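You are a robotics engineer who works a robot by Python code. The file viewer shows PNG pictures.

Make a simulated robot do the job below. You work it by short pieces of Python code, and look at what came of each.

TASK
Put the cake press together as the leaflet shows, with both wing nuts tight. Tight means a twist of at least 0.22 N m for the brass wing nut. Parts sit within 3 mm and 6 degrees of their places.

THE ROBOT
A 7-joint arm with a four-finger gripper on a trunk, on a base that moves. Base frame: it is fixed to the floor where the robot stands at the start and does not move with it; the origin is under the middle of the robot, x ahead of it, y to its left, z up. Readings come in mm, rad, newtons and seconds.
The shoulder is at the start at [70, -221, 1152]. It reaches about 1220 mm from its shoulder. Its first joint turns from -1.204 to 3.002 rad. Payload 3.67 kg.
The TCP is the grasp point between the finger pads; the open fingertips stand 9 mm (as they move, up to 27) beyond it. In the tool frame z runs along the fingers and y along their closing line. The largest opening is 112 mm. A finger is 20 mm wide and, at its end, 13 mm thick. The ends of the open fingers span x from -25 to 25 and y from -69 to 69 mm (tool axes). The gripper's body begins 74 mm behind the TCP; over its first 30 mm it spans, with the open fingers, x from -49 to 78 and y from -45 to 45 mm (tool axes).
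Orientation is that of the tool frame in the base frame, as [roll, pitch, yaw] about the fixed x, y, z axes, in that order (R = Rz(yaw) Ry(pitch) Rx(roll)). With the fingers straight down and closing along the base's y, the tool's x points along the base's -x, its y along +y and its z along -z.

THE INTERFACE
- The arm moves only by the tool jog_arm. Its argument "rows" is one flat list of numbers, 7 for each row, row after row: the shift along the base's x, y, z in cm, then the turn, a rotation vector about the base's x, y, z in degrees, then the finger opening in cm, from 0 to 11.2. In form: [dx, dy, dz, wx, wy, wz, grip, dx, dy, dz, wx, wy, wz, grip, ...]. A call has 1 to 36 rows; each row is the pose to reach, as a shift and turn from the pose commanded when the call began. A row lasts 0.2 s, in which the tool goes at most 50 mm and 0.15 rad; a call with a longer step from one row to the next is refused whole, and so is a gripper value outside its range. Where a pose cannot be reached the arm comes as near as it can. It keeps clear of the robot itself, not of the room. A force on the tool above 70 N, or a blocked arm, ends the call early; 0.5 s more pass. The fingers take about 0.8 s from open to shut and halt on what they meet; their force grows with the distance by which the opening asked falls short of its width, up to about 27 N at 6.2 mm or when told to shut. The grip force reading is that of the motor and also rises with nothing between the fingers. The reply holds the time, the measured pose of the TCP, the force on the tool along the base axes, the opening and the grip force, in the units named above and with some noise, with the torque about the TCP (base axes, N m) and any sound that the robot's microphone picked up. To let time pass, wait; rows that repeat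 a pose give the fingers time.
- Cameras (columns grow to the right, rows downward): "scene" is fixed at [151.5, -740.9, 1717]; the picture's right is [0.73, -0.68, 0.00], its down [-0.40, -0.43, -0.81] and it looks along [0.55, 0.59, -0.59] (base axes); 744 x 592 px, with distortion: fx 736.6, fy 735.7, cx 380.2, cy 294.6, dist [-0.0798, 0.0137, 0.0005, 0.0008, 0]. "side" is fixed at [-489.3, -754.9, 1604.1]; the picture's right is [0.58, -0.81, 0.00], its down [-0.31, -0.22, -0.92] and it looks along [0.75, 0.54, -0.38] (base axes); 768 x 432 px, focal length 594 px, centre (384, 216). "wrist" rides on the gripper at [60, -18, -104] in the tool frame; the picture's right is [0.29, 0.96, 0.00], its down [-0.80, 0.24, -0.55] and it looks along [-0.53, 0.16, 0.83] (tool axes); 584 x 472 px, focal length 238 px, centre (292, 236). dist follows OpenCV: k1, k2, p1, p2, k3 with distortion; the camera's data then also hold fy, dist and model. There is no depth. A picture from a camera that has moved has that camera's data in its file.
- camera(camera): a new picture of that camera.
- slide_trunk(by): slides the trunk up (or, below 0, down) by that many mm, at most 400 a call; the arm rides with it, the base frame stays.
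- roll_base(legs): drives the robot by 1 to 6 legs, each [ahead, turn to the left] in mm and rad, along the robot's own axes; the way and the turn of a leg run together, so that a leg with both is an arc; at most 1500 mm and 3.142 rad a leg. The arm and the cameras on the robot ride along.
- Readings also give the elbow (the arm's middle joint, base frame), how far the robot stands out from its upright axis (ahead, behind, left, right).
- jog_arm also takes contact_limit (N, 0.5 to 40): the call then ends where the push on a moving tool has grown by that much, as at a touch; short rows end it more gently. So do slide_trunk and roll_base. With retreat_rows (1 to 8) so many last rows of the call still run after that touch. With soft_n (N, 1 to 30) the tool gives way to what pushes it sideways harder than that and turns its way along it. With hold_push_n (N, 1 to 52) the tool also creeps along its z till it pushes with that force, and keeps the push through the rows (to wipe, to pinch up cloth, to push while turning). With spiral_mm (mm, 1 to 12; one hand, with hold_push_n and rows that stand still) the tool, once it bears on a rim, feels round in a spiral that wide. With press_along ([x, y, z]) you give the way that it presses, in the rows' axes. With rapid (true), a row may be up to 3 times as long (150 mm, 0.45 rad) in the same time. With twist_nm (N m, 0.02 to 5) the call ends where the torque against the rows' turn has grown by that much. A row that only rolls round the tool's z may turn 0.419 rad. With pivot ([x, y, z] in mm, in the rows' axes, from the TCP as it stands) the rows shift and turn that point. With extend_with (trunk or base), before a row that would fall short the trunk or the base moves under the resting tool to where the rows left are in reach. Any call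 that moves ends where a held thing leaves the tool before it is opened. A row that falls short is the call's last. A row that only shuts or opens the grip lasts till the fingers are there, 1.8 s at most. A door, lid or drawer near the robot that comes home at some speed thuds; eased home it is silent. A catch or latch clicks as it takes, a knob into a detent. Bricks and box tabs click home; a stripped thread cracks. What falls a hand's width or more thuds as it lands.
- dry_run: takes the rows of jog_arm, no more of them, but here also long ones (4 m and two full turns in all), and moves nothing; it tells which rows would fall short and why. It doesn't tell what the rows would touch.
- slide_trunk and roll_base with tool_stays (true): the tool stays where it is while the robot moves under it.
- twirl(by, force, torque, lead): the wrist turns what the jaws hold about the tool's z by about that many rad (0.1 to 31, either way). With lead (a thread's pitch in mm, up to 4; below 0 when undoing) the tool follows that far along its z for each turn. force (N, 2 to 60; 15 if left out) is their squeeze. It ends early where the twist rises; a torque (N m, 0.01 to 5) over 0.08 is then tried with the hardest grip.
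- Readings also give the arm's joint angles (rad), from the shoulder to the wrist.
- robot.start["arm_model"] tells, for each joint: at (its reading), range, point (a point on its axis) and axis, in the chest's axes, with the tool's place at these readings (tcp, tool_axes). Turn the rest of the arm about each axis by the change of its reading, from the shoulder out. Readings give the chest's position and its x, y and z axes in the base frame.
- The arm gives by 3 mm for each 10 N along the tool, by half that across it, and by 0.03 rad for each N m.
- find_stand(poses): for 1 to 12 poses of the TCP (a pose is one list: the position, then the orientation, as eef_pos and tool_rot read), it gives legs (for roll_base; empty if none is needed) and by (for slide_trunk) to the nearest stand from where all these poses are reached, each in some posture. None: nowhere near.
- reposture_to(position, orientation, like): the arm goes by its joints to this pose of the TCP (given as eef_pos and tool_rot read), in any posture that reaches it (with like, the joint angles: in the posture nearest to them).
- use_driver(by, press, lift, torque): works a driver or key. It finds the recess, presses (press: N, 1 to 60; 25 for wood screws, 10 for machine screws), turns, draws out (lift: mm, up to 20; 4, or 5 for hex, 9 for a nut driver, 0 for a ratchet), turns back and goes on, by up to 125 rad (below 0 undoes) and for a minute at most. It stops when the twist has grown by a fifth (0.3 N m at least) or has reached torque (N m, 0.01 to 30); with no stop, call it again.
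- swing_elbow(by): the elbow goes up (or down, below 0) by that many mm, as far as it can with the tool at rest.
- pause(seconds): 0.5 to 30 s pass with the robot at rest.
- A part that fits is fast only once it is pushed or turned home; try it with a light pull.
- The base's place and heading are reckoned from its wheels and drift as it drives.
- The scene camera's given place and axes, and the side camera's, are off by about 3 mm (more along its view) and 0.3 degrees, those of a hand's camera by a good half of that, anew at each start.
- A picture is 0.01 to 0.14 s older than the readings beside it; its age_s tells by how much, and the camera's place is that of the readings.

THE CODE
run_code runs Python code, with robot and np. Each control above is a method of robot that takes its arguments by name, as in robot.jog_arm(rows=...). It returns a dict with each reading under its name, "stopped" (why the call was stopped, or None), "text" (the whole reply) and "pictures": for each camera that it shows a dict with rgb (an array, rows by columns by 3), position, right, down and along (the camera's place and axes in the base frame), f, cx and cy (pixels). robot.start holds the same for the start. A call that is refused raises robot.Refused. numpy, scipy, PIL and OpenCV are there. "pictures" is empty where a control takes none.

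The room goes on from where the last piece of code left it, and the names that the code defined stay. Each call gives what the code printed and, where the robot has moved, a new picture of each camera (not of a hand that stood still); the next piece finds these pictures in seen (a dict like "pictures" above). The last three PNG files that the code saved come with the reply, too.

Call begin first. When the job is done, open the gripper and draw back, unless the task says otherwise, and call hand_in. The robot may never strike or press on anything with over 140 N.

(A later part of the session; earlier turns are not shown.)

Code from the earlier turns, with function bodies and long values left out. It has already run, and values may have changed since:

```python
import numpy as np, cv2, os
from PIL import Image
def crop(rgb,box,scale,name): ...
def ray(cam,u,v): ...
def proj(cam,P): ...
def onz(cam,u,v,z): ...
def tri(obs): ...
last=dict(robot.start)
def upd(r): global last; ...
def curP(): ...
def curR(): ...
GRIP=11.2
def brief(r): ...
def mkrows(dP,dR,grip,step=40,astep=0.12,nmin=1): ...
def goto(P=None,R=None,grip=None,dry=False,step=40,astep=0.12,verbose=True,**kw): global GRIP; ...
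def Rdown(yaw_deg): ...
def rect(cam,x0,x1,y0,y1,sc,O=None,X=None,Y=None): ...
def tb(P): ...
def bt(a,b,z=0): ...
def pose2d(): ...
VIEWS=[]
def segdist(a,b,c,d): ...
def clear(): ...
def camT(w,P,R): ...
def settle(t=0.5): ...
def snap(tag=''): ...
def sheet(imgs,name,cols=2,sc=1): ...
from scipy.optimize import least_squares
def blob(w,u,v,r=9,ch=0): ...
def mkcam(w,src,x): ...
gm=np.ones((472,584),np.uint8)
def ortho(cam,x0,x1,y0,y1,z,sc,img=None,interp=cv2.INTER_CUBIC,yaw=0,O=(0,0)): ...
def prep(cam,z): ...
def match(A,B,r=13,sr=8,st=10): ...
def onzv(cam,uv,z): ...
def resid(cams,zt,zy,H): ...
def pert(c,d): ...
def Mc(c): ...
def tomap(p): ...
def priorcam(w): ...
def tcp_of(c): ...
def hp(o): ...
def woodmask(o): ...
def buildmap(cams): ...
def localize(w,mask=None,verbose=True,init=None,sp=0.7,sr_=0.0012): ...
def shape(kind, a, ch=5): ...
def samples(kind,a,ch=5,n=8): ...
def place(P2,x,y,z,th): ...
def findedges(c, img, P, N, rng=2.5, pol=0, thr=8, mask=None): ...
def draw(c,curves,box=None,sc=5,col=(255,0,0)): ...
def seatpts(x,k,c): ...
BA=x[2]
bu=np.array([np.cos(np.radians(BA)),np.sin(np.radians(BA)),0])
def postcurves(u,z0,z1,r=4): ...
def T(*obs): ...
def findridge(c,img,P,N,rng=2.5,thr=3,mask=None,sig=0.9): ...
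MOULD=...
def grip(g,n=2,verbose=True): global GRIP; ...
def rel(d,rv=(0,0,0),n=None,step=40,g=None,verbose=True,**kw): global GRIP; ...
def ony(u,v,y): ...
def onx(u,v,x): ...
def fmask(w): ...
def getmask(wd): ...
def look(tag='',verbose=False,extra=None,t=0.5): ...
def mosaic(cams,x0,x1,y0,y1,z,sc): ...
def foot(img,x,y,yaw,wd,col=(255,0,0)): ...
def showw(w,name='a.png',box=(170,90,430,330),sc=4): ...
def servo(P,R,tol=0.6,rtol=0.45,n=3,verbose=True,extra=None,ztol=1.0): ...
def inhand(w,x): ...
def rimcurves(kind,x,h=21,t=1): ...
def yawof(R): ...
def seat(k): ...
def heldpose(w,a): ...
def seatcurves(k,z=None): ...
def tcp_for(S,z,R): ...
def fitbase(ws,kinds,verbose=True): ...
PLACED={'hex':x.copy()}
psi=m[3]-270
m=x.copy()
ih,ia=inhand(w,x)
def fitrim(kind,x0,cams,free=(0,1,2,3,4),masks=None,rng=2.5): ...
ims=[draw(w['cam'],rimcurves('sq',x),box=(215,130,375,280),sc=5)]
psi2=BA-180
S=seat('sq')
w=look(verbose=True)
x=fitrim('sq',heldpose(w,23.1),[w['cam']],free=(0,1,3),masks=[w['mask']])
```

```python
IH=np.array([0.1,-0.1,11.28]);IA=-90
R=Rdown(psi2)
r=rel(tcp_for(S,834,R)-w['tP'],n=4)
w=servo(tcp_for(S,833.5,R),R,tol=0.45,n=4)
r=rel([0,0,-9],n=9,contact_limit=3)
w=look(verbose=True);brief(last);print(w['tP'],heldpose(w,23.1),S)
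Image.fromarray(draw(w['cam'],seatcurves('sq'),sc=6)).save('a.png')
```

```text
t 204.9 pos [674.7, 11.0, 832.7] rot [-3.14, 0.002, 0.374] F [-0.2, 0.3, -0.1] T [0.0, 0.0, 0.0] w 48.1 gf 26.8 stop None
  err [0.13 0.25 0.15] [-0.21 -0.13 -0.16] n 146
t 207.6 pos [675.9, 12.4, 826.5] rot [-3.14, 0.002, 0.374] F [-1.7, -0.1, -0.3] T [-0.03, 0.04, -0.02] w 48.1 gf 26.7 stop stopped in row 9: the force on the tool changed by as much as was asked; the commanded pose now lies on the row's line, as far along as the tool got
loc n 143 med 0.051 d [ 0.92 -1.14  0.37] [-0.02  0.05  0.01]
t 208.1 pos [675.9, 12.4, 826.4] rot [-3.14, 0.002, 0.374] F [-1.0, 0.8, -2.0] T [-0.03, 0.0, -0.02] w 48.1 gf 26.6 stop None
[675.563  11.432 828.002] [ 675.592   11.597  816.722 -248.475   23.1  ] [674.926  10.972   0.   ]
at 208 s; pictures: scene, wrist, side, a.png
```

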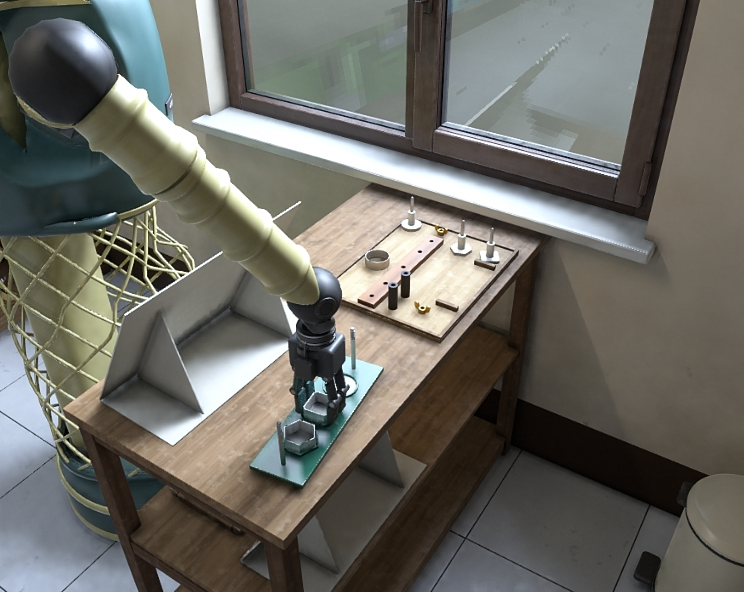

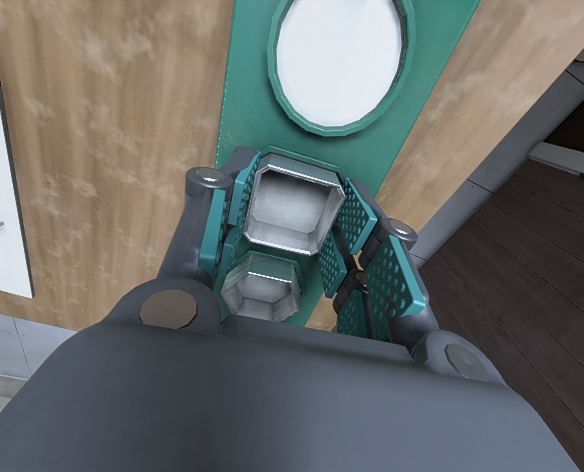

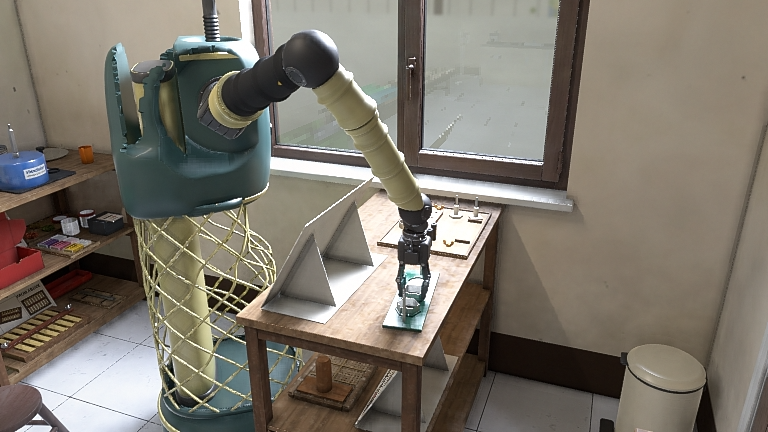

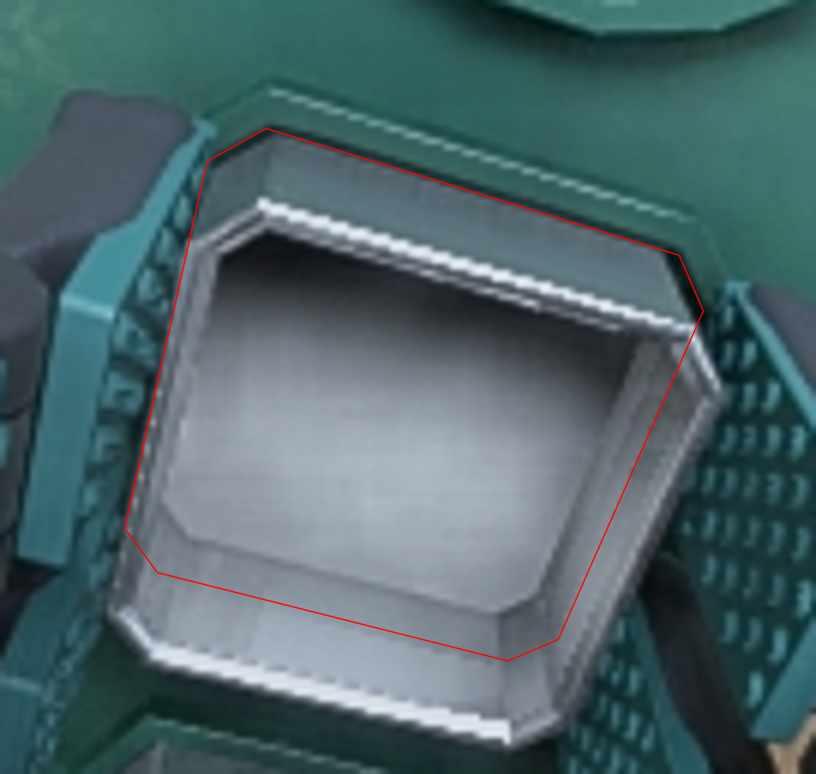

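```python
rel([-0.6,-0.5,0.2]);w=look();print(heldpose(w,23.1),S)
grip(5.7,3)
rel([0,0,35],n=4)
w1=look(verbose=True)
rel([0,0,85])
w2=look(verbose=True)
x=fitrim('sq',[S[0],S[1],816.5,BA,23.1],[w1['cam'],w2['cam']],free=(0,1,2,3),masks=[w1['mask'],w2['mask']]);print(x[:2]-S[:2]);PLACED['sq']=x.copy()
showw(w1,'a.png',(200,80,400,280),4)
m=MOULD['rd'];psi=-256
r=goto([950,100,950],Rdown(-210),grip=6.6);clear()
r=goto([m[0],m[1],950],Rdown(psi));clear()
r=goto([m[0],m[1],880],Rdown(psi));clear()
w=look();r=rel(np.array([m[0],m[1],848])-w['tP']);clear()
w=servo([m[0],m[1],848],Rdown(psi),tol=0.8,n=1)
x=fitrim('rd',m,[w['cam']],free=(0,1),masks=[w['mask']])
showw(w,'b.png')
```

```text
t 208.6 pos [675.6, 10.8, 826.5] rot [-3.14, 0.002, 0.374] F [-0.4, -0.4, -0.6] T [-0.02, 0.01, 0.0] w 48.1 gf 26.3 stop None
[ 675.215   10.942  816.831 -248.481   23.1  ] [674.926  10.972   0.   ]
t 210.0 pos [675.6, 10.9, 826.6] rot [-3.14, 0.001, 0.374] F [0.0, -0.2, -0.4] T [0.02, 0.01, 0.01] w 56.4 gf 0.1 stop None
t 211.3 pos [674.4, 10.9, 862.2] rot [-3.14, 0.001, 0.374] F [0.3, 0.4, -0.8] T [-0.02, -0.01, 0.0] w 56.4 gf 0.1 stop None
loc n 148 med 0.045 d [-0.41 -1.04  0.36] [-0.01  0.07  0.02]
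t 212.8 pos [673.8, 13.4, 949.8] rot [-3.141, 0.001, 0.374] F [-0.2, 0.2, 0.2] T [-0.01, 0.0, -0.01] w 56.4 gf 0.1 stop None
loc n 148 med 0.038 d [0.16 0.06 0.56] [-0.02  0.03 -0.05]
sq [674.995  11.201 816.589  21.645  23.1  ] med 0.148 68
[0.069 0.229]
t 215.4 pos [948.3, 99.7, 948.3] rot [-3.14, 0.0, -0.52] F [-1.0, -0.3, 0.5] T [0.0, -0.04, 0.01] w 65.6 gf 0.0 stop None
clear fore 226 upper 387 elbow [ 692.9  173.8 1573.4] joints [2.389, 0.442, 0.101, 1.991, 2.3, 0.532, 0.342]
t 217.3 pos [1073.0, 286.1, 949.9] rot [3.134, -0.004, -1.333] F [0.2, -0.1, 0.2] T [0.01, -0.02, 0.02] w 65.6 gf 0.1 stop None
clear fore 258 upper 405 elbow [ 851.6  294.  1596.4] joints [2.365, 0.066, 0.288, 2.056, 2.484, 0.424, 1.401]
t 218.1 pos [1072.3, 279.7, 883.2] rot [3.142, 0.003, -1.324] F [0.2, -0.1, -0.3] T [0.0, 0.0, 0.0] w 65.6 gf 0.1 stop None
clear fore 229 upper 394 elbow [ 895.5  285.8 1552.5] joints [2.25, 0.031, 0.246, 2.018, 2.442, 0.326, 1.422]
t 219.7 pos [1076.5, 284.3, 847.2] rot [-3.135, 0.009, -1.324] F [0.7, -0.7, 0.3] T [-0.01, -0.02, 0.02] w 65.6 gf 0.1 stop None
clear fore 221 upper 386 elbow [ 915.2  285.1 1526.5] joints [2.187, 0.003, 0.23, 1.993, 2.426, 0.272, 1.443]
  err [-3.27  0.87 -0.53] [-0.56  0.36 -0.14] n 129
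  err [ 1.76 -0.64  1.2 ] [-0.21  0.05 -0.11] n 132
rd [1071.971  284.716  813.229    0.      26.664] med 0.205 42
at 222 s; pictures: scene, wrist, side, a.png, b.png
```

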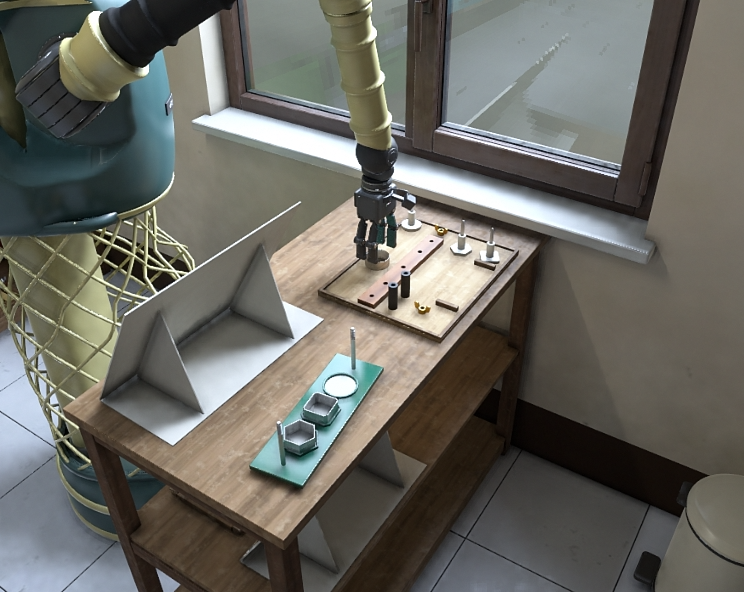

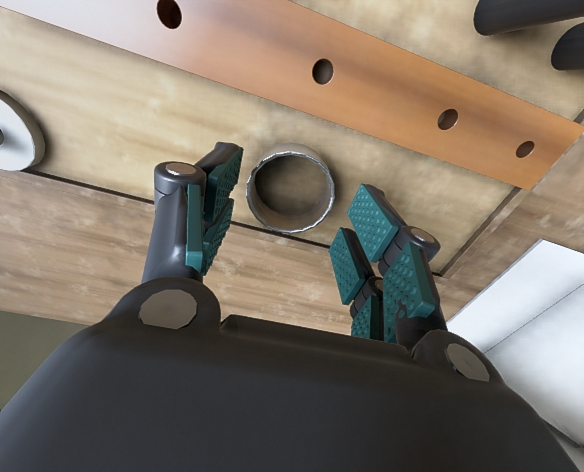

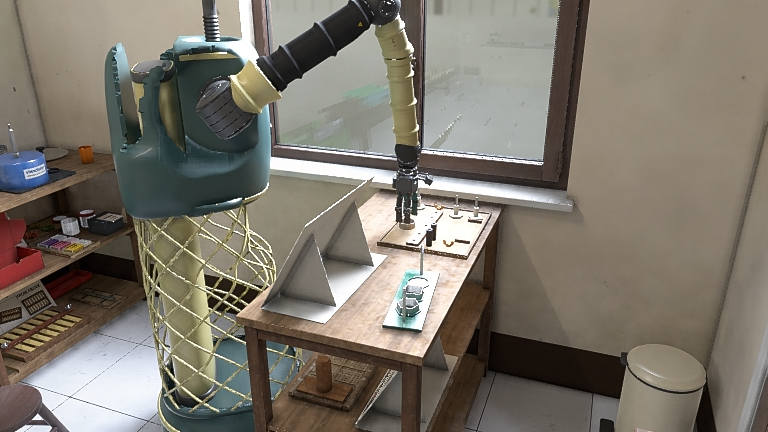

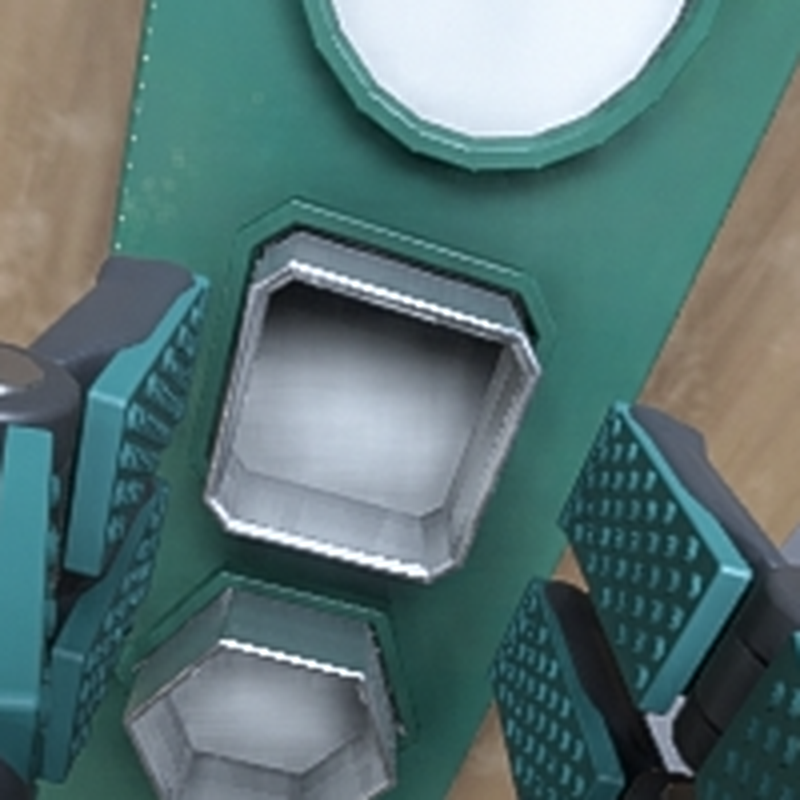

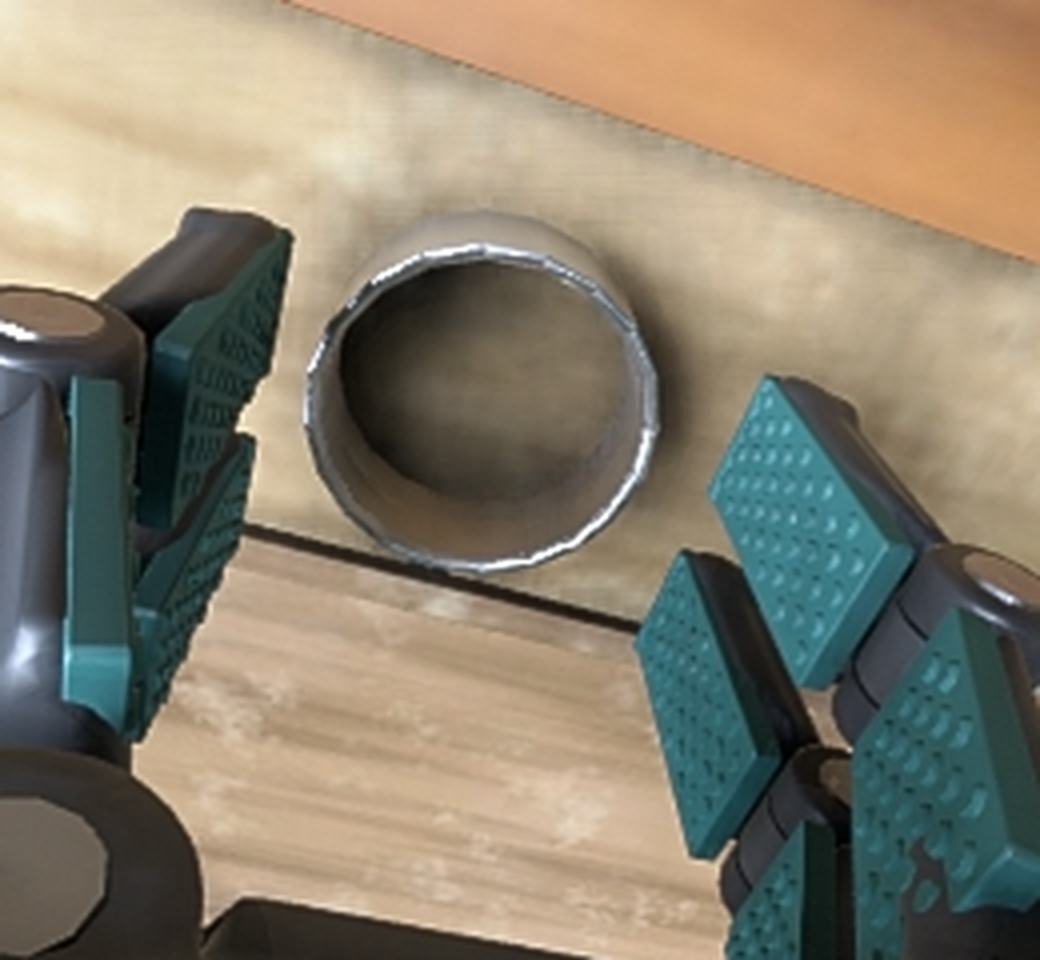

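```python
def phase16(cams,ctr,z,r0,mode,masks=None,N_=16):
    t=np.radians(np.arange(0,360,2.5));N=np.c_[np.cos(t),np.sin(t),0*t];out=[]
    for i,c in enumerate(cams):
        P=np.array([ctr[0],ctr[1],z])+N*r0
        mk=None if masks is None else masks[i]
        if mode=='ridge': e,n,ok=findridge(c,c['rgb'][...,2].astype(float),P,N,2,mask=mk)
        else: e,n,ok=findedges(c,c['rgb'][...,0].astype(float),P,N,3,-1,15,mk)
        if ok.sum()<50: continue
        rr=np.linalg.norm(onzv(c,e,z)[:,:2]-ctr[:2],axis=1)[ok];tt=t[ok]
        A=np.c_[np.ones(len(tt)),np.cos(tt),np.sin(tt),np.cos(2*tt),np.sin(2*tt),np.cos(3*tt),np.sin(3*tt),np.cos(N_*tt),np.sin(N_*tt)]
        co=np.linalg.lstsq(A,rr,rcond=None)[0];out.append((np.hypot(co[-2],co[-1]).round(2),(np.degrees(np.arctan2(co[-1],co[-2]))/N_%(360/N_)).round(1)))
    return np.array(out)
print('mould vertex',phase16([w['cam'],VIEWS[7]['cam'],VIEWS[1]['cam'],VIEWS[0]['cam']],x,813.2,26.7,'ridge',[w['mask'],gm,gm,gm]))
print('seat vertex',phase16([VIEWS[i]['cam'] for i in (11,12,13,17)],seat('rd'),796,28.6,'edge'),BA%22.5)
m=x.copy()
r=rel(np.array([m[0],m[1],824.5])-w['tP'],n=5,contact_limit=4)
w=servo([m[0],m[1],824],Rdown(psi),tol=0.8,n=2,rtol=0.6)
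r=grip(5.9,2);r=grip(4.6,3)
w=look();brief(last)
IH=np.array([0,-0.1,w['tP'][2]-813.2]);IA=-90
x=fitrim('rd',heldpose(w,26.66),[w['cam']],free=(0,1),masks=[w['mask']]);print(inhand(w,x))
print('mould vertex',phase16([w['cam']],x,813.2,26.7,'ridge',[w['mask']]),yawof(w['tR']))
Image.fromarray(draw(w['cam'],rimcurves('rd',x),sc=6)).save('a.png')
```

```text
mould vertex [[ 0.07 21.6 ]
 [ 0.    6.9 ]
 [ 0.02 15.9 ]
 [ 0.03 20.4 ]]
seat vertex [[ 0.01 16.3 ]
 [ 0.03 16.5 ]
 [ 0.01 21.9 ]
 [ 0.01 19.7 ]] 21.35370306711798
t 223.2 pos [1074.3, 287.2, 821.0] rot [3.141, 0.005, -1.326] F [0.1, -0.3, -0.4] T [0.05, 0.01, 0.0] w 65.6 gf 0.1 stop None
  err [-1.47 -1.9   1.42] [-0.22  0.04 -0.11] n 73
  err [ 0.04 -0.18  0.62] [-0.23  0.05 -0.1 ] n 76
t 225.5 pos [1072.7, 283.8, 822.6] rot [3.141, 0.005, -1.326] F [0.0, -0.8, 0.2] T [0.02, -0.01, -0.01] w 58.5 gf 0.0 stop None
t 226.5 pos [1073.6, 284.9, 822.9] rot [3.136, 0.002, -1.324] F [-0.1, -0.6, 0.8] T [0.02, -0.01, 0.0] w 54.0 gf 26.1 stop None
t 227.0 pos [1073.6, 284.9, 822.9] rot [3.136, 0.002, -1.324] F [-0.7, -0.2, 1.4] T [-0.03, -0.01, -0.02] w 54.0 gf 26.7 stop None
rd [1071.452  284.857  813.2     14.119   26.66 ] med 0.11 24
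(array([ 0.116, -0.181, 10.445]), np.float64(-90.0))
mould vertex [[ 0.08 13.1 ]] 104.11917737810928
at 227 s; pictures: scene, wrist, side, a.png
```

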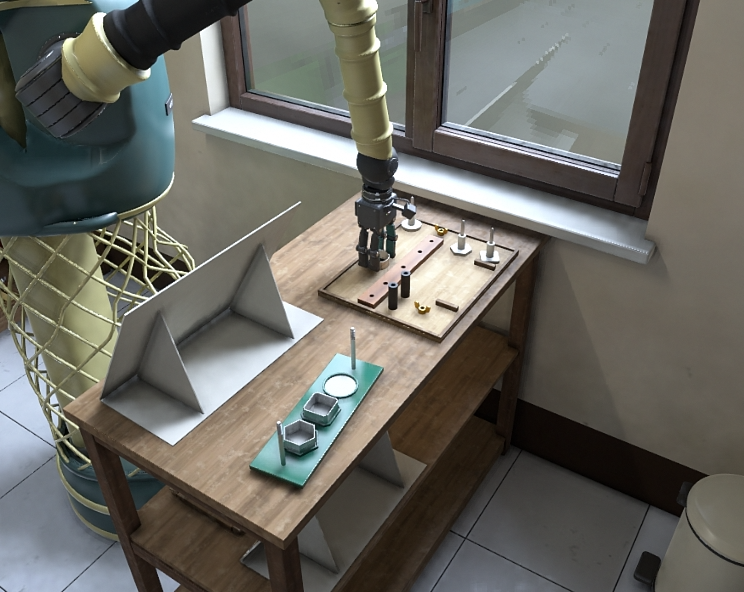

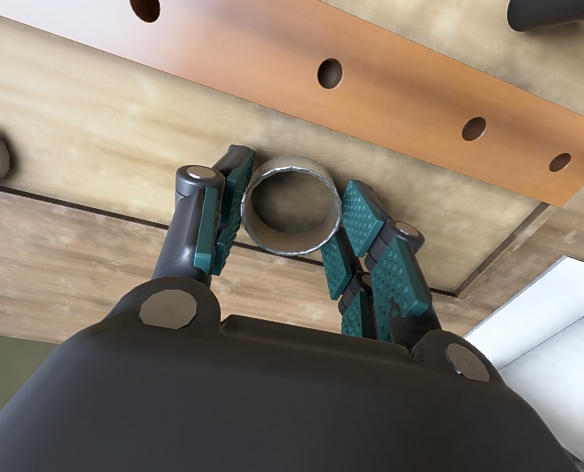

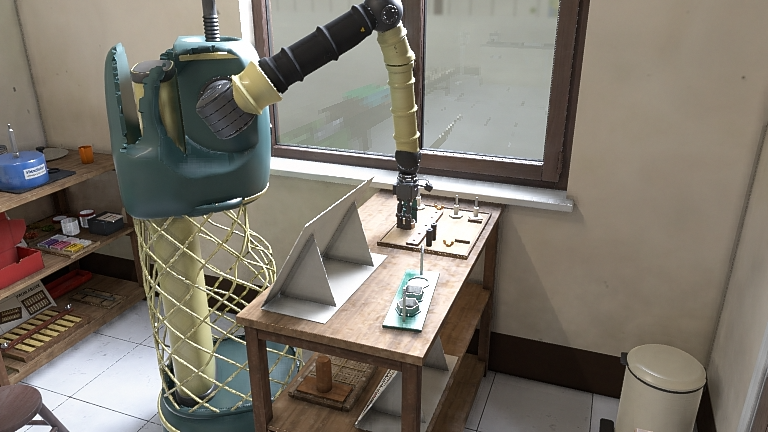

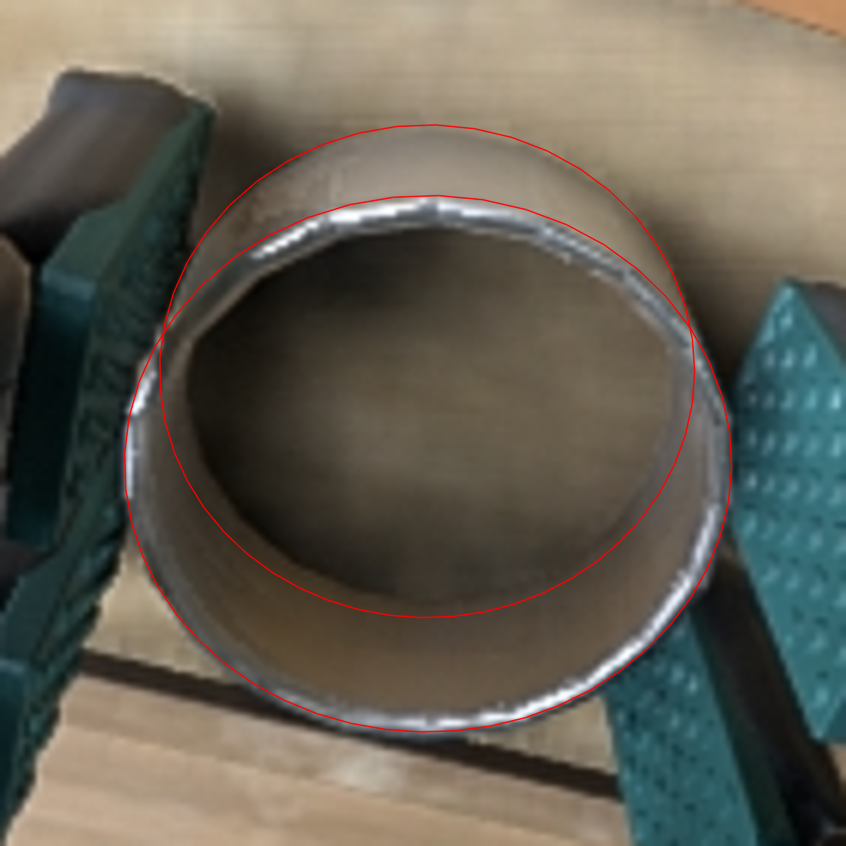

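```python
for N_ in (14,18,20,24):
    print(N_,'mould',phase16([w['cam']],x,813.2,26.7,'ridge',[w['mask']],N_).tolist(),'seat',phase16([VIEWS[i]['cam'] for i in (11,12,13,17)],seat('rd'),796,28.6,'edge',None,N_).tolist())
wgrip=w;xgrip=x.copy()
r=rel([0,0,15],n=3);r=rel([0,0,110])
psi2=BA-180;S=seat('rd')
r=goto([960,110,950],Rdown(-210));clear()
r=goto([S[0],S[1],945],Rdown(psi2));clear()
w=look(verbose=True)
r=rel(np.array([S[0],S[1],860])-w['tP']);clear()
w=look(verbose=True)
x=fitrim('rd',heldpose(w,26.66),[w['cam']],free=(0,1),masks=[w['mask']]);print(inhand(w,x))
Image.fromarray(draw(w['cam'],rimcurves('rd',x)+seatcurves('rd'),box=(215,110,375,280),sc=5)).save('a.png')
```

```text
14 mould [[0.05, 9.0]] seat [[0.01, 20.0], [0.05, 3.1], [0.02, 25.0], [0.02, 4.0]]
18 mould [[0.12, 3.1]] seat [[0.01, 12.9], [0.03, 10.1], [0.01, 2.1], [0.01, 15.2]]
20 mould [[0.13, 12.4]] seat [[0.13, 12.7], [0.11, 12.6], [0.1, 12.1], [0.1, 12.6]]
24 mould [[0.01, 0.0]] seat [[0.01, 12.6], [0.01, 13.1], [0.0, 8.5], [0.02, 2.9]]
t 228.0 pos [1070.9, 283.7, 837.9] rot [3.135, -0.002, -1.324] F [-0.1, -0.9, -0.5] T [0.02, 0.02, -0.01] w 54.0 gf 26.8 stop None
t 229.0 pos [1070.5, 282.1, 947.1] rot [3.134, 0.0, -1.325] F [1.0, 1.2, -0.8] T [0.01, -0.01, 0.02] w 54.0 gf 26.7 stop None
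t 230.9 pos [960.7, 111.2, 949.6] rot [-3.135, 0.0, -0.522] F [1.2, -0.8, 0.2] T [0.02, 0.02, 0.02] w 54.0 gf 26.5 stop None
clear fore 225 upper 375 elbow [ 661.4  144.  1542.7] joints [2.36, 0.552, 0.222, 1.995, 2.108, 0.639, 0.506]
t 233.6 pos [742.5, 42.2, 945.7] rot [-3.141, -0.001, 0.37] F [-0.5, -0.2, -1.1] T [-0.01, -0.02, 0.0] w 54.0 gf 26.4 stop None
clear fore 224 upper 370 elbow [ 405.6  139.6 1496.6] joints [2.71, 0.984, -0.131, 2.107, 1.812, 0.798, -0.55]
loc n 126 med 0.039 d [0.24 0.3  0.24] [-0.01 -0.02 -0.07]
t 235.8 pos [749.8, 34.5, 858.0] rot [-3.141, -0.001, 0.37] F [-0.2, 0.3, -0.4] T [0.01, 0.01, 0.0] w 54.0 gf 26.7 stop None
clear fore 197 upper 341 elbow [ 448.7  101.  1451.3] joints [2.454, 0.991, -0.03, 2.037, 1.705, 0.684, -0.475]
loc n 133 med 0.049 d [-0.09 -1.28  0.21] [-0.05 -0.04 -0.04]
rd [ 749.772   33.838  849.044 -248.802   26.66 ] med 0.145 30
(array([ 0.352,  0.139, 10.446]), np.float64(-90.0))
at 236 s; pictures: scene, wrist, side, a.png
```

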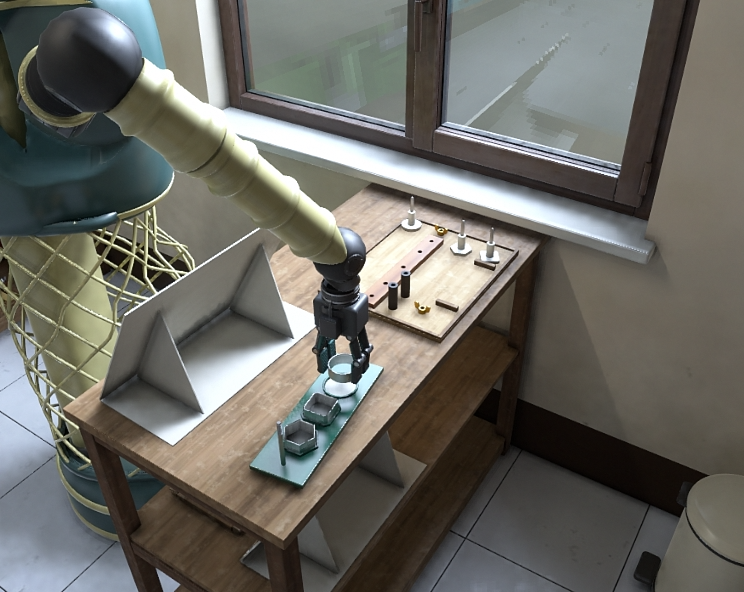

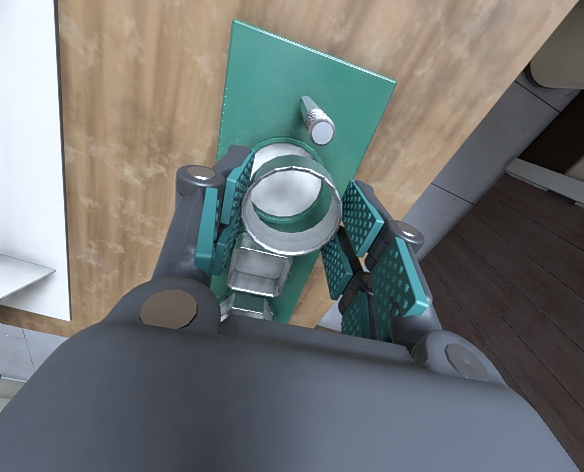

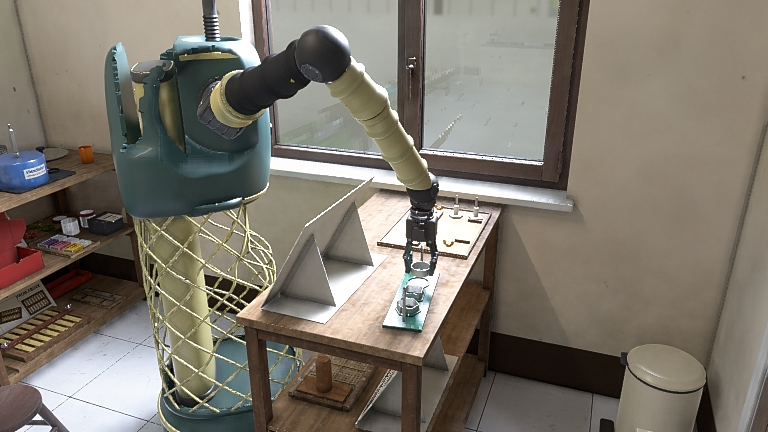

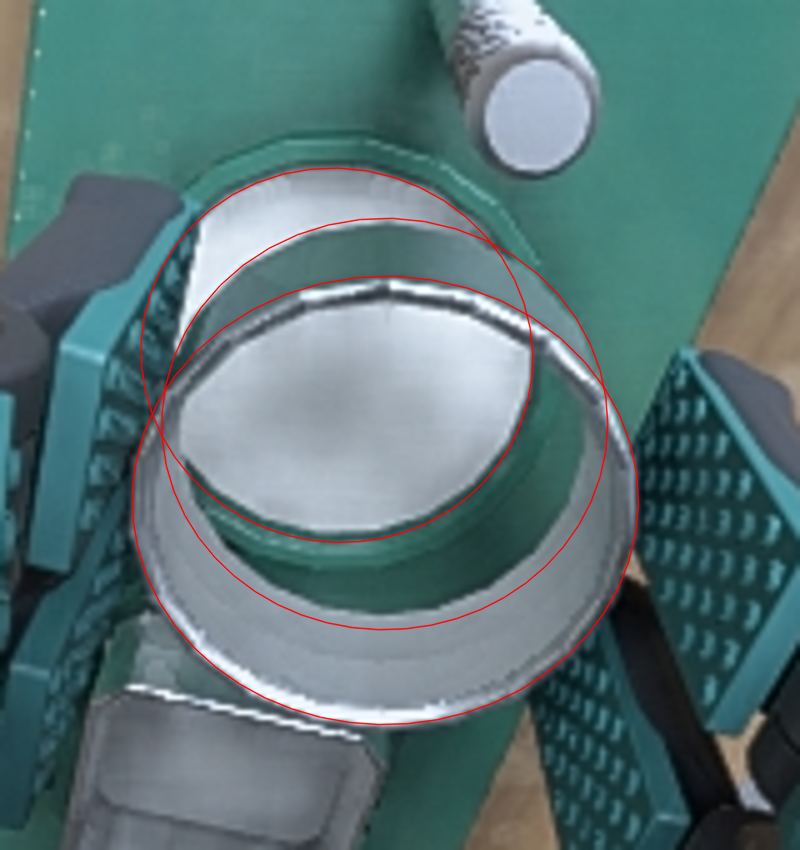

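```python
IH=np.array([0.15,-0.05,10.45])
R=Rdown(-165.8)
d=tcp_for(S,845,R)-w['tP']
r=rel(d,np.degrees((R*w['tR'].inv()).as_rotvec()),n=5)
w=look();r=rel(tcp_for(S,833.5,R)-w['tP'],n=4)
w=servo(tcp_for(S,833,R),R,tol=0.45,n=4)
r=rel([0,0,-9],n=9,contact_limit=3)
w=look(verbose=True);brief(last);print(w['tP'],heldpose(w,23.1),S)
Image.fromarray(draw(w['cam'],seatcurves('rd'),sc=6)).save('a.png')
```

```text
t 237.8 pos [742.0, 39.8, 845.3] rot [3.14, 0.0, 0.251] F [0.7, -0.6, -1.3] T [-0.01, 0.0, -0.02] w 54.0 gf 26.8 stop None
t 239.5 pos [741.5, 38.1, 834.3] rot [3.14, 0.0, 0.251] F [-0.2, -1.2, -0.1] T [-0.01, 0.02, 0.01] w 54.0 gf 26.2 stop None
  err [ 2.06 -0.53 -1.28] [-0.02 -0.09 -0.09] n 88
  err [-0.52  0.01 -0.47] [-0.02 -0.1  -0.08] n 93
  err [-0.93 -0.1   0.34] [-0.02 -0.08 -0.08] n 91
  err [ 0.06 -0.21  0.11] [-0.01 -0.1  -0.08] n 95
t 245.0 pos [743.3, 38.1, 824.9] rot [3.14, 0.002, 0.251] F [-0.4, -1.1, 0.1] T [0.02, 0.02, -0.02] w 54.0 gf 26.4 stop stopped in row 8: the force on the tool changed by as much as was asked; the commanded pose now lies on the row's line, as far along as the tool got
loc n 93 med 0.056 d [ 0.33 -0.65  1.45] [ 0.02  0.09 -0.07]
t 245.6 pos [743.3, 37.9, 824.9] rot [3.14, 0.0, 0.251] F [-0.1, 0.5, -1.1] T [-0.03, 0.05, 0.01] w 54.0 gf 26.7 stop None
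[743.476  37.803 827.099] [ 743.591   37.886  816.649 -255.72    23.1  ] [743.846  37.917   0.   ]
at 246 s; pictures: scene, wrist, side, a.png
```

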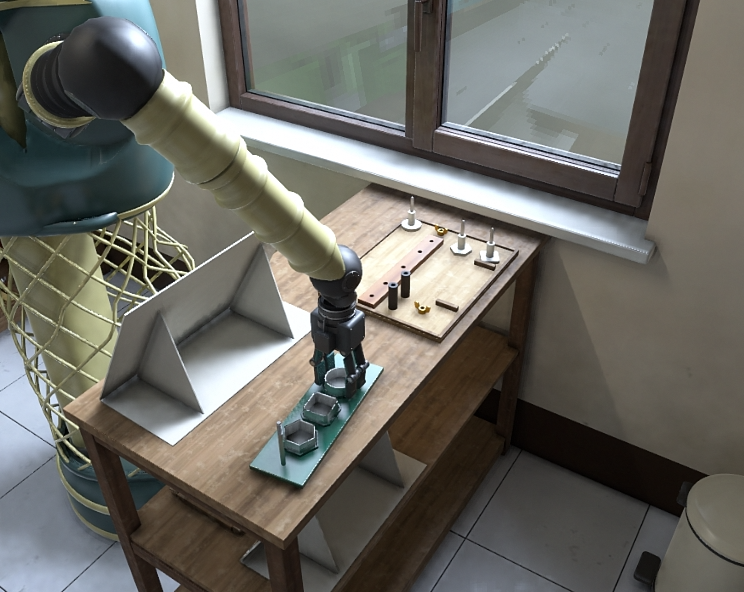

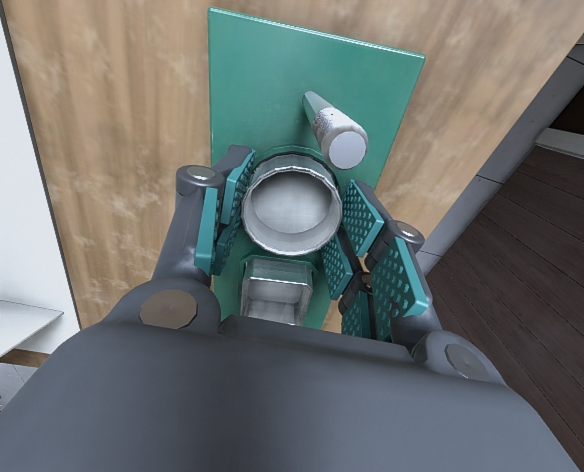

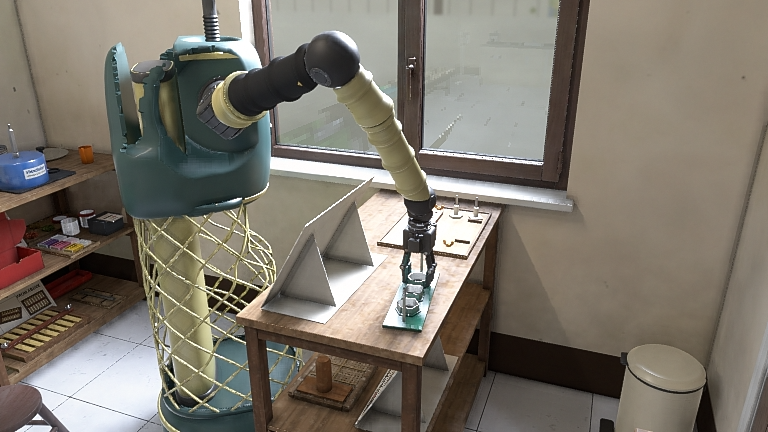

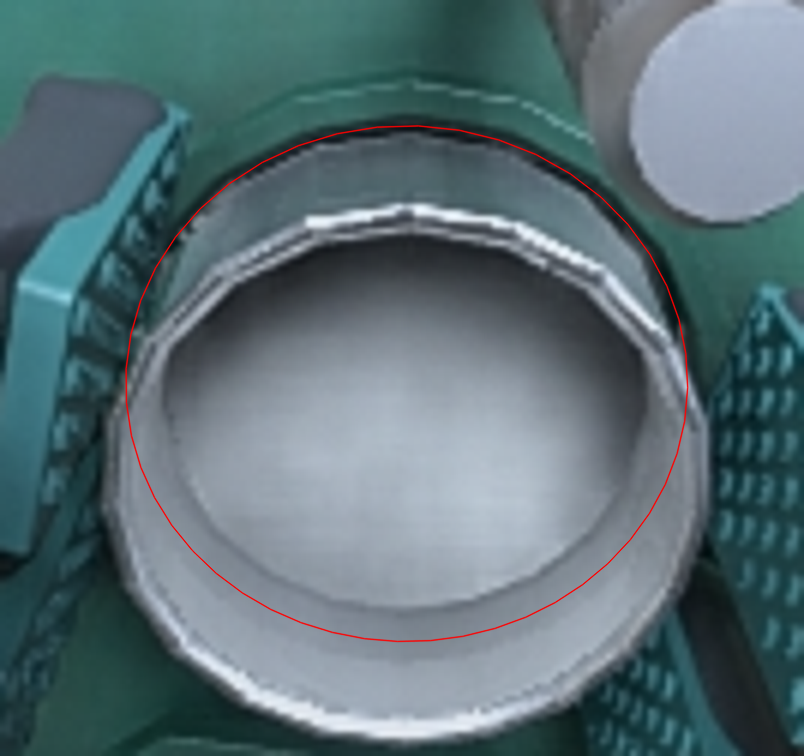

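```python
grip(6.3,3)
rel([0,0,35],n=4)
w1=look(verbose=True)
rel([0,0,75])
w2=look(verbose=True)
x=fitrim('rd',[S[0],S[1],816.5,BA,26.66],[w1['cam'],w2['cam']],free=(0,1,2,3),masks=[w1['mask'],w2['mask']]);print(x[:2]-S[:2]);PLACED['rd']=x.copy()
showw(w2,'a.png',(200,80,400,320),4)
m=PLACED['hex'];S=seat('hex');R=Rdown(BA-210)
def gov(P,R=None,grip=None,step=40,**kw):
    # move by map coordinates, from the last localised view
    global GRIP
    if grip is not None: GRIP=grip
    w=look();rv=(0,0,0) if R is None else np.degrees((R*w['tR'].inv()).as_rotvec())
    return rel(np.array(P,float)-w['tP'],rv,step=step,**kw)
gov([m[0],m[1],937],R,grip=6.0,step=25)
gov([m[0],m[1],880],step=20)
gov([m[0],m[1],850],step=15)
w=servo([m[0],m[1],850],R,n=1)
gov([m[0],m[1],828],step=6,contact_limit=4)
w=servo([m[0],m[1],828],R,n=2)
grip(5.4,2);grip(4.5,3)
w=look();IH=np.array([0,-0.1,w['tP'][2]-816.55]);IA=-150
x=fitrim('hex',heldpose(w,24.6),[w['cam']],free=(0,1,3),masks=[w['mask']]);print(inhand(w,x),x[:2]-S[:2])
```

```text
t 246.6 pos [744.2, 37.7, 825.8] rot [3.14, 0.0, 0.251] F [0.0, 0.3, 0.0] T [0.01, -0.03, 0.0] w 63.3 gf 0.2 stop None
t 247.7 pos [744.2, 36.8, 861.6] rot [3.14, 0.0, 0.251] F [-0.4, 0.5, 0.3] T [-0.01, 0.01, 0.0] w 63.3 gf 0.0 stop None
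loc n 78 med 0.055 d [-0.18 -0.6  -0.24] [-0.    0.07 -0.1 ]
t 249.1 pos [742.8, 38.6, 934.8] rot [3.14, -0.001, 0.251] F [-0.4, 0.1, -0.1] T [0.02, 0.04, 0.01] w 63.3 gf 0.1 stop None
loc n 90 med 0.053 d [ 0.   -0.08  0.15] [ 0.    0.01 -0.06]
rd [743.957  37.942 816.417  21.354  26.66 ] med 0.195 93
[0.112 0.025]
t 252.4 pos [608.8, -16.9, 937.9] rot [-3.141, 0.0, -0.148] F [-0.6, -1.0, 0.5] T [0.05, -0.01, -0.03] w 60.3 gf 0.1 stop None
t 253.9 pos [607.5, -15.9, 878.7] rot [-3.141, 0.0, -0.148] F [0.2, 0.1, -0.4] T [0.01, -0.03, 0.02] w 60.3 gf 0.1 stop None
t 255.4 pos [609.3, -16.0, 846.6] rot [-3.141, 0.0, -0.148] F [0.3, -0.6, -0.5] T [0.0, 0.0, -0.02] w 60.3 gf 0.0 stop None
  err [-1.2  -1.05  1.78] [-0.08  0.05 -0.18] n 110
  err [0.04 0.67 0.1 ] [-0.11  0.08 -0.16] n 115
t 258.6 pos [606.5, -15.2, 825.6] rot [-3.141, 0.0, -0.146] F [0.2, -0.4, 0.7] T [-0.04, 0.01, 0.0] w 60.3 gf 0.1 stop None
  err [ 0.62 -0.65 -0.14] [-0.14  0.06 -0.17] n 88
  err [ 0.04  0.51 -0.67] [-0.1   0.04 -0.2 ] n 85
t 260.9 pos [608.1, -15.6, 827.3] rot [-3.141, 0.0, -0.148] F [0.5, -0.4, -0.1] T [-0.03, -0.02, -0.04] w 54.3 gf 0.1 stop None
t 262.1 pos [607.6, -16.0, 827.7] rot [-3.139, -0.001, -0.148] F [-0.7, -0.1, 0.1] T [-0.01, -0.01, -0.03] w 50.7 gf 26.2 stop None
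hex [606.306 -16.104 816.55   22.017  24.6  ] med 0.1 34
(array([-0.345,  0.078, 11.775]), np.float64(-149.52316466870002)) [ 0.3   -0.131]
at 263 s; pictures: scene, wrist, side, a.png
```

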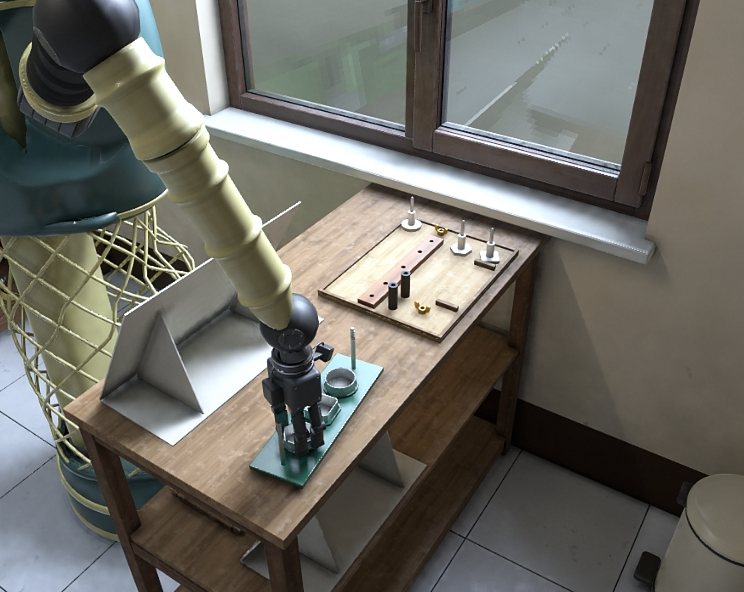

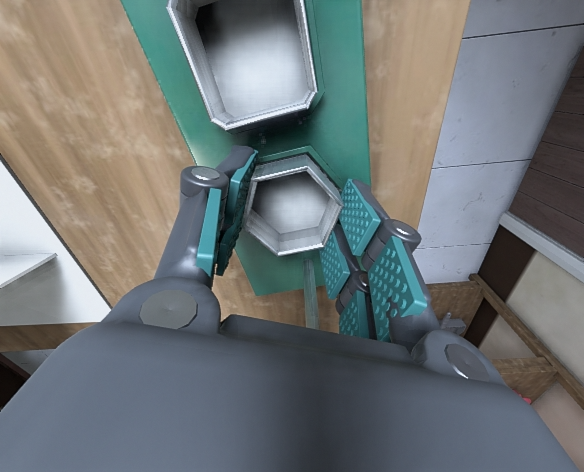

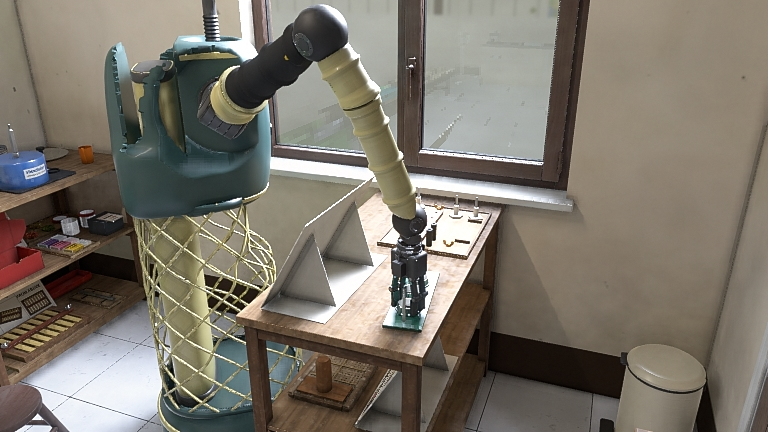

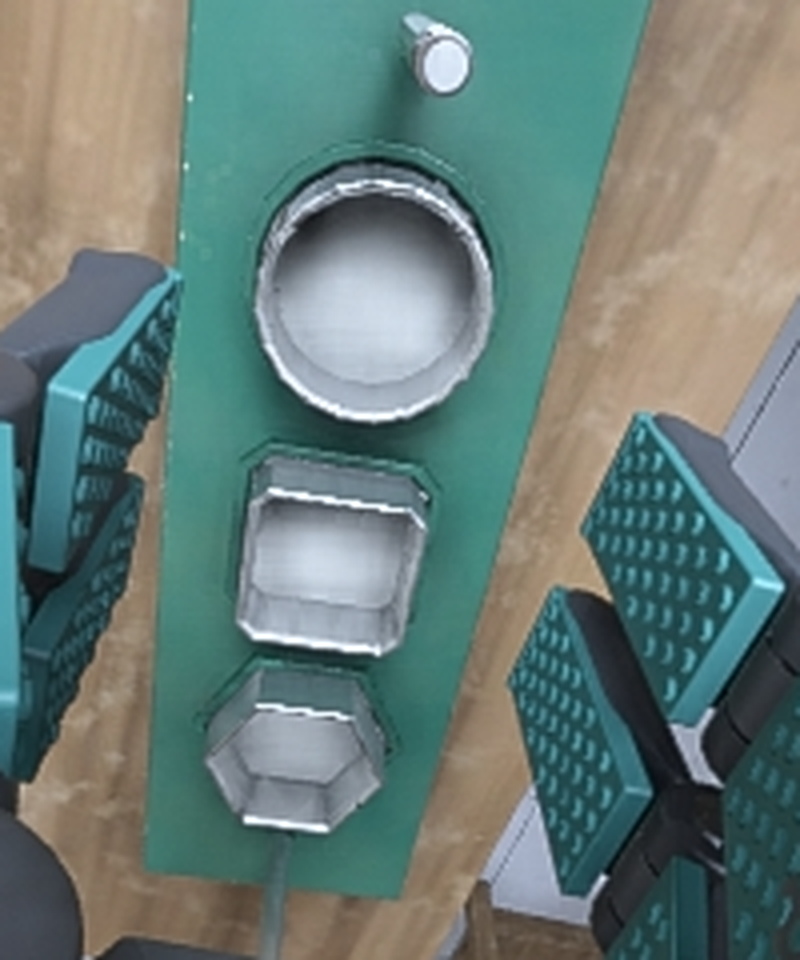

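```python
grip(6.0,3)
rel([0,0,35],n=4)
w1=look()
rel([0,0,75]);rel(list(60*bu),step=20)
w2=look()
for k,a in (('hex',24.6),('sq',23.1),('rd',26.66)):
    S=seat(k);x=fitrim(k,[S[0],S[1],816.5,BA,a],[w1['cam'],w2['cam']],free=(0,1,3),masks=[w1['mask'],w2['mask']]);print(x[:2]-S[:2]);PLACED[k]=x.copy()
# sill front edge: a line seen in two views
def lineplane(c,p,q):
    o_,d1=ray(c,*p);_,d2=ray(c,*q);n=np.cross(d1,d2);return o_,n/np.linalg.norm(n)
k=1/1.3
o1,n1=lineplane(VIEWS[8]['cam'],((1331-759)*k,5*k),((1296-759)*k,260*k))
o2,n2=lineplane(VIEWS[0]['cam'],(300*k,381*k),(500*k,378*k))
d=np.cross(n1,n2);P=np.linalg.solve(np.array([n1,n2,[0,1,0]]),[n1@o1,n2@o2,300]);print('sill lower edge',P,d/np.linalg.norm(d))
o1,n1=lineplane(VIEWS[8]['cam'],((1348-759)*k,5*k),((1310-759)*k,260*k))
o2,n2=lineplane(VIEWS[0]['cam'],(300*k,393*k),(500*k,391*k))
d=np.cross(n1,n2);P=np.linalg.solve(np.array([n1,n2,[0,1,0]]),[n1@o1,n2@o2,300]);print('sill upper edge',P,d/np.linalg.norm(d))
ims=[]
for i,box in ((5,(160,40,260,140)),(5,(310,115,410,215)),(5,(370,120,470,220)),(7,(420,140,520,240)),(9,(440,70,540,170)),(9,(430,125,530,225))):
    ims.append(np.array(Image.fromarray(VIEWS[i]['rgb']).crop(box).resize((500,500),Image.BICUBIC)))
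sheet(ims,'a.png',3)
```

```text
t 263.6 pos [608.1, -15.8, 828.2] rot [3.137, 0.004, -0.15] F [-0.1, -0.1, -0.3] T [0.02, 0.0, 0.02] w 59.7 gf 0.1 stop None
t 264.9 pos [608.1, -14.0, 863.2] rot [3.137, 0.004, -0.15] F [-0.3, 0.2, 0.3] T [0.0, 0.0, -0.01] w 59.7 gf 0.1 stop None
t 266.3 pos [604.0, -15.6, 937.5] rot [3.137, 0.004, -0.15] F [0.4, -0.9, 0.1] T [0.01, 0.01, -0.02] w 59.7 gf 0.0 stop None
t 267.3 pos [661.4, 5.4, 936.8] rot [3.137, 0.005, -0.15] F [0.2, 0.3, -0.2] T [0.01, 0.02, 0.0] w 59.7 gf 0.0 stop None
hex [606.249 -15.972 816.5    22.15   24.6  ] med 0.173 94
[0.243 0.001]
sq [674.991  10.751 816.5    21.992  23.1  ] med 0.138 60
[ 0.065 -0.221]
rd [743.755  37.728 816.5    21.354  26.66 ] med 0.184 37
[-0.091 -0.189]
sill lower edge [1385.007  300.     807.073] [-0.277  0.961  0.005]
sill upper edge [1392.781  300.     824.402] [-0.307  0.951  0.038]
at 268 s; pictures: scene, wrist, side, a.png
```

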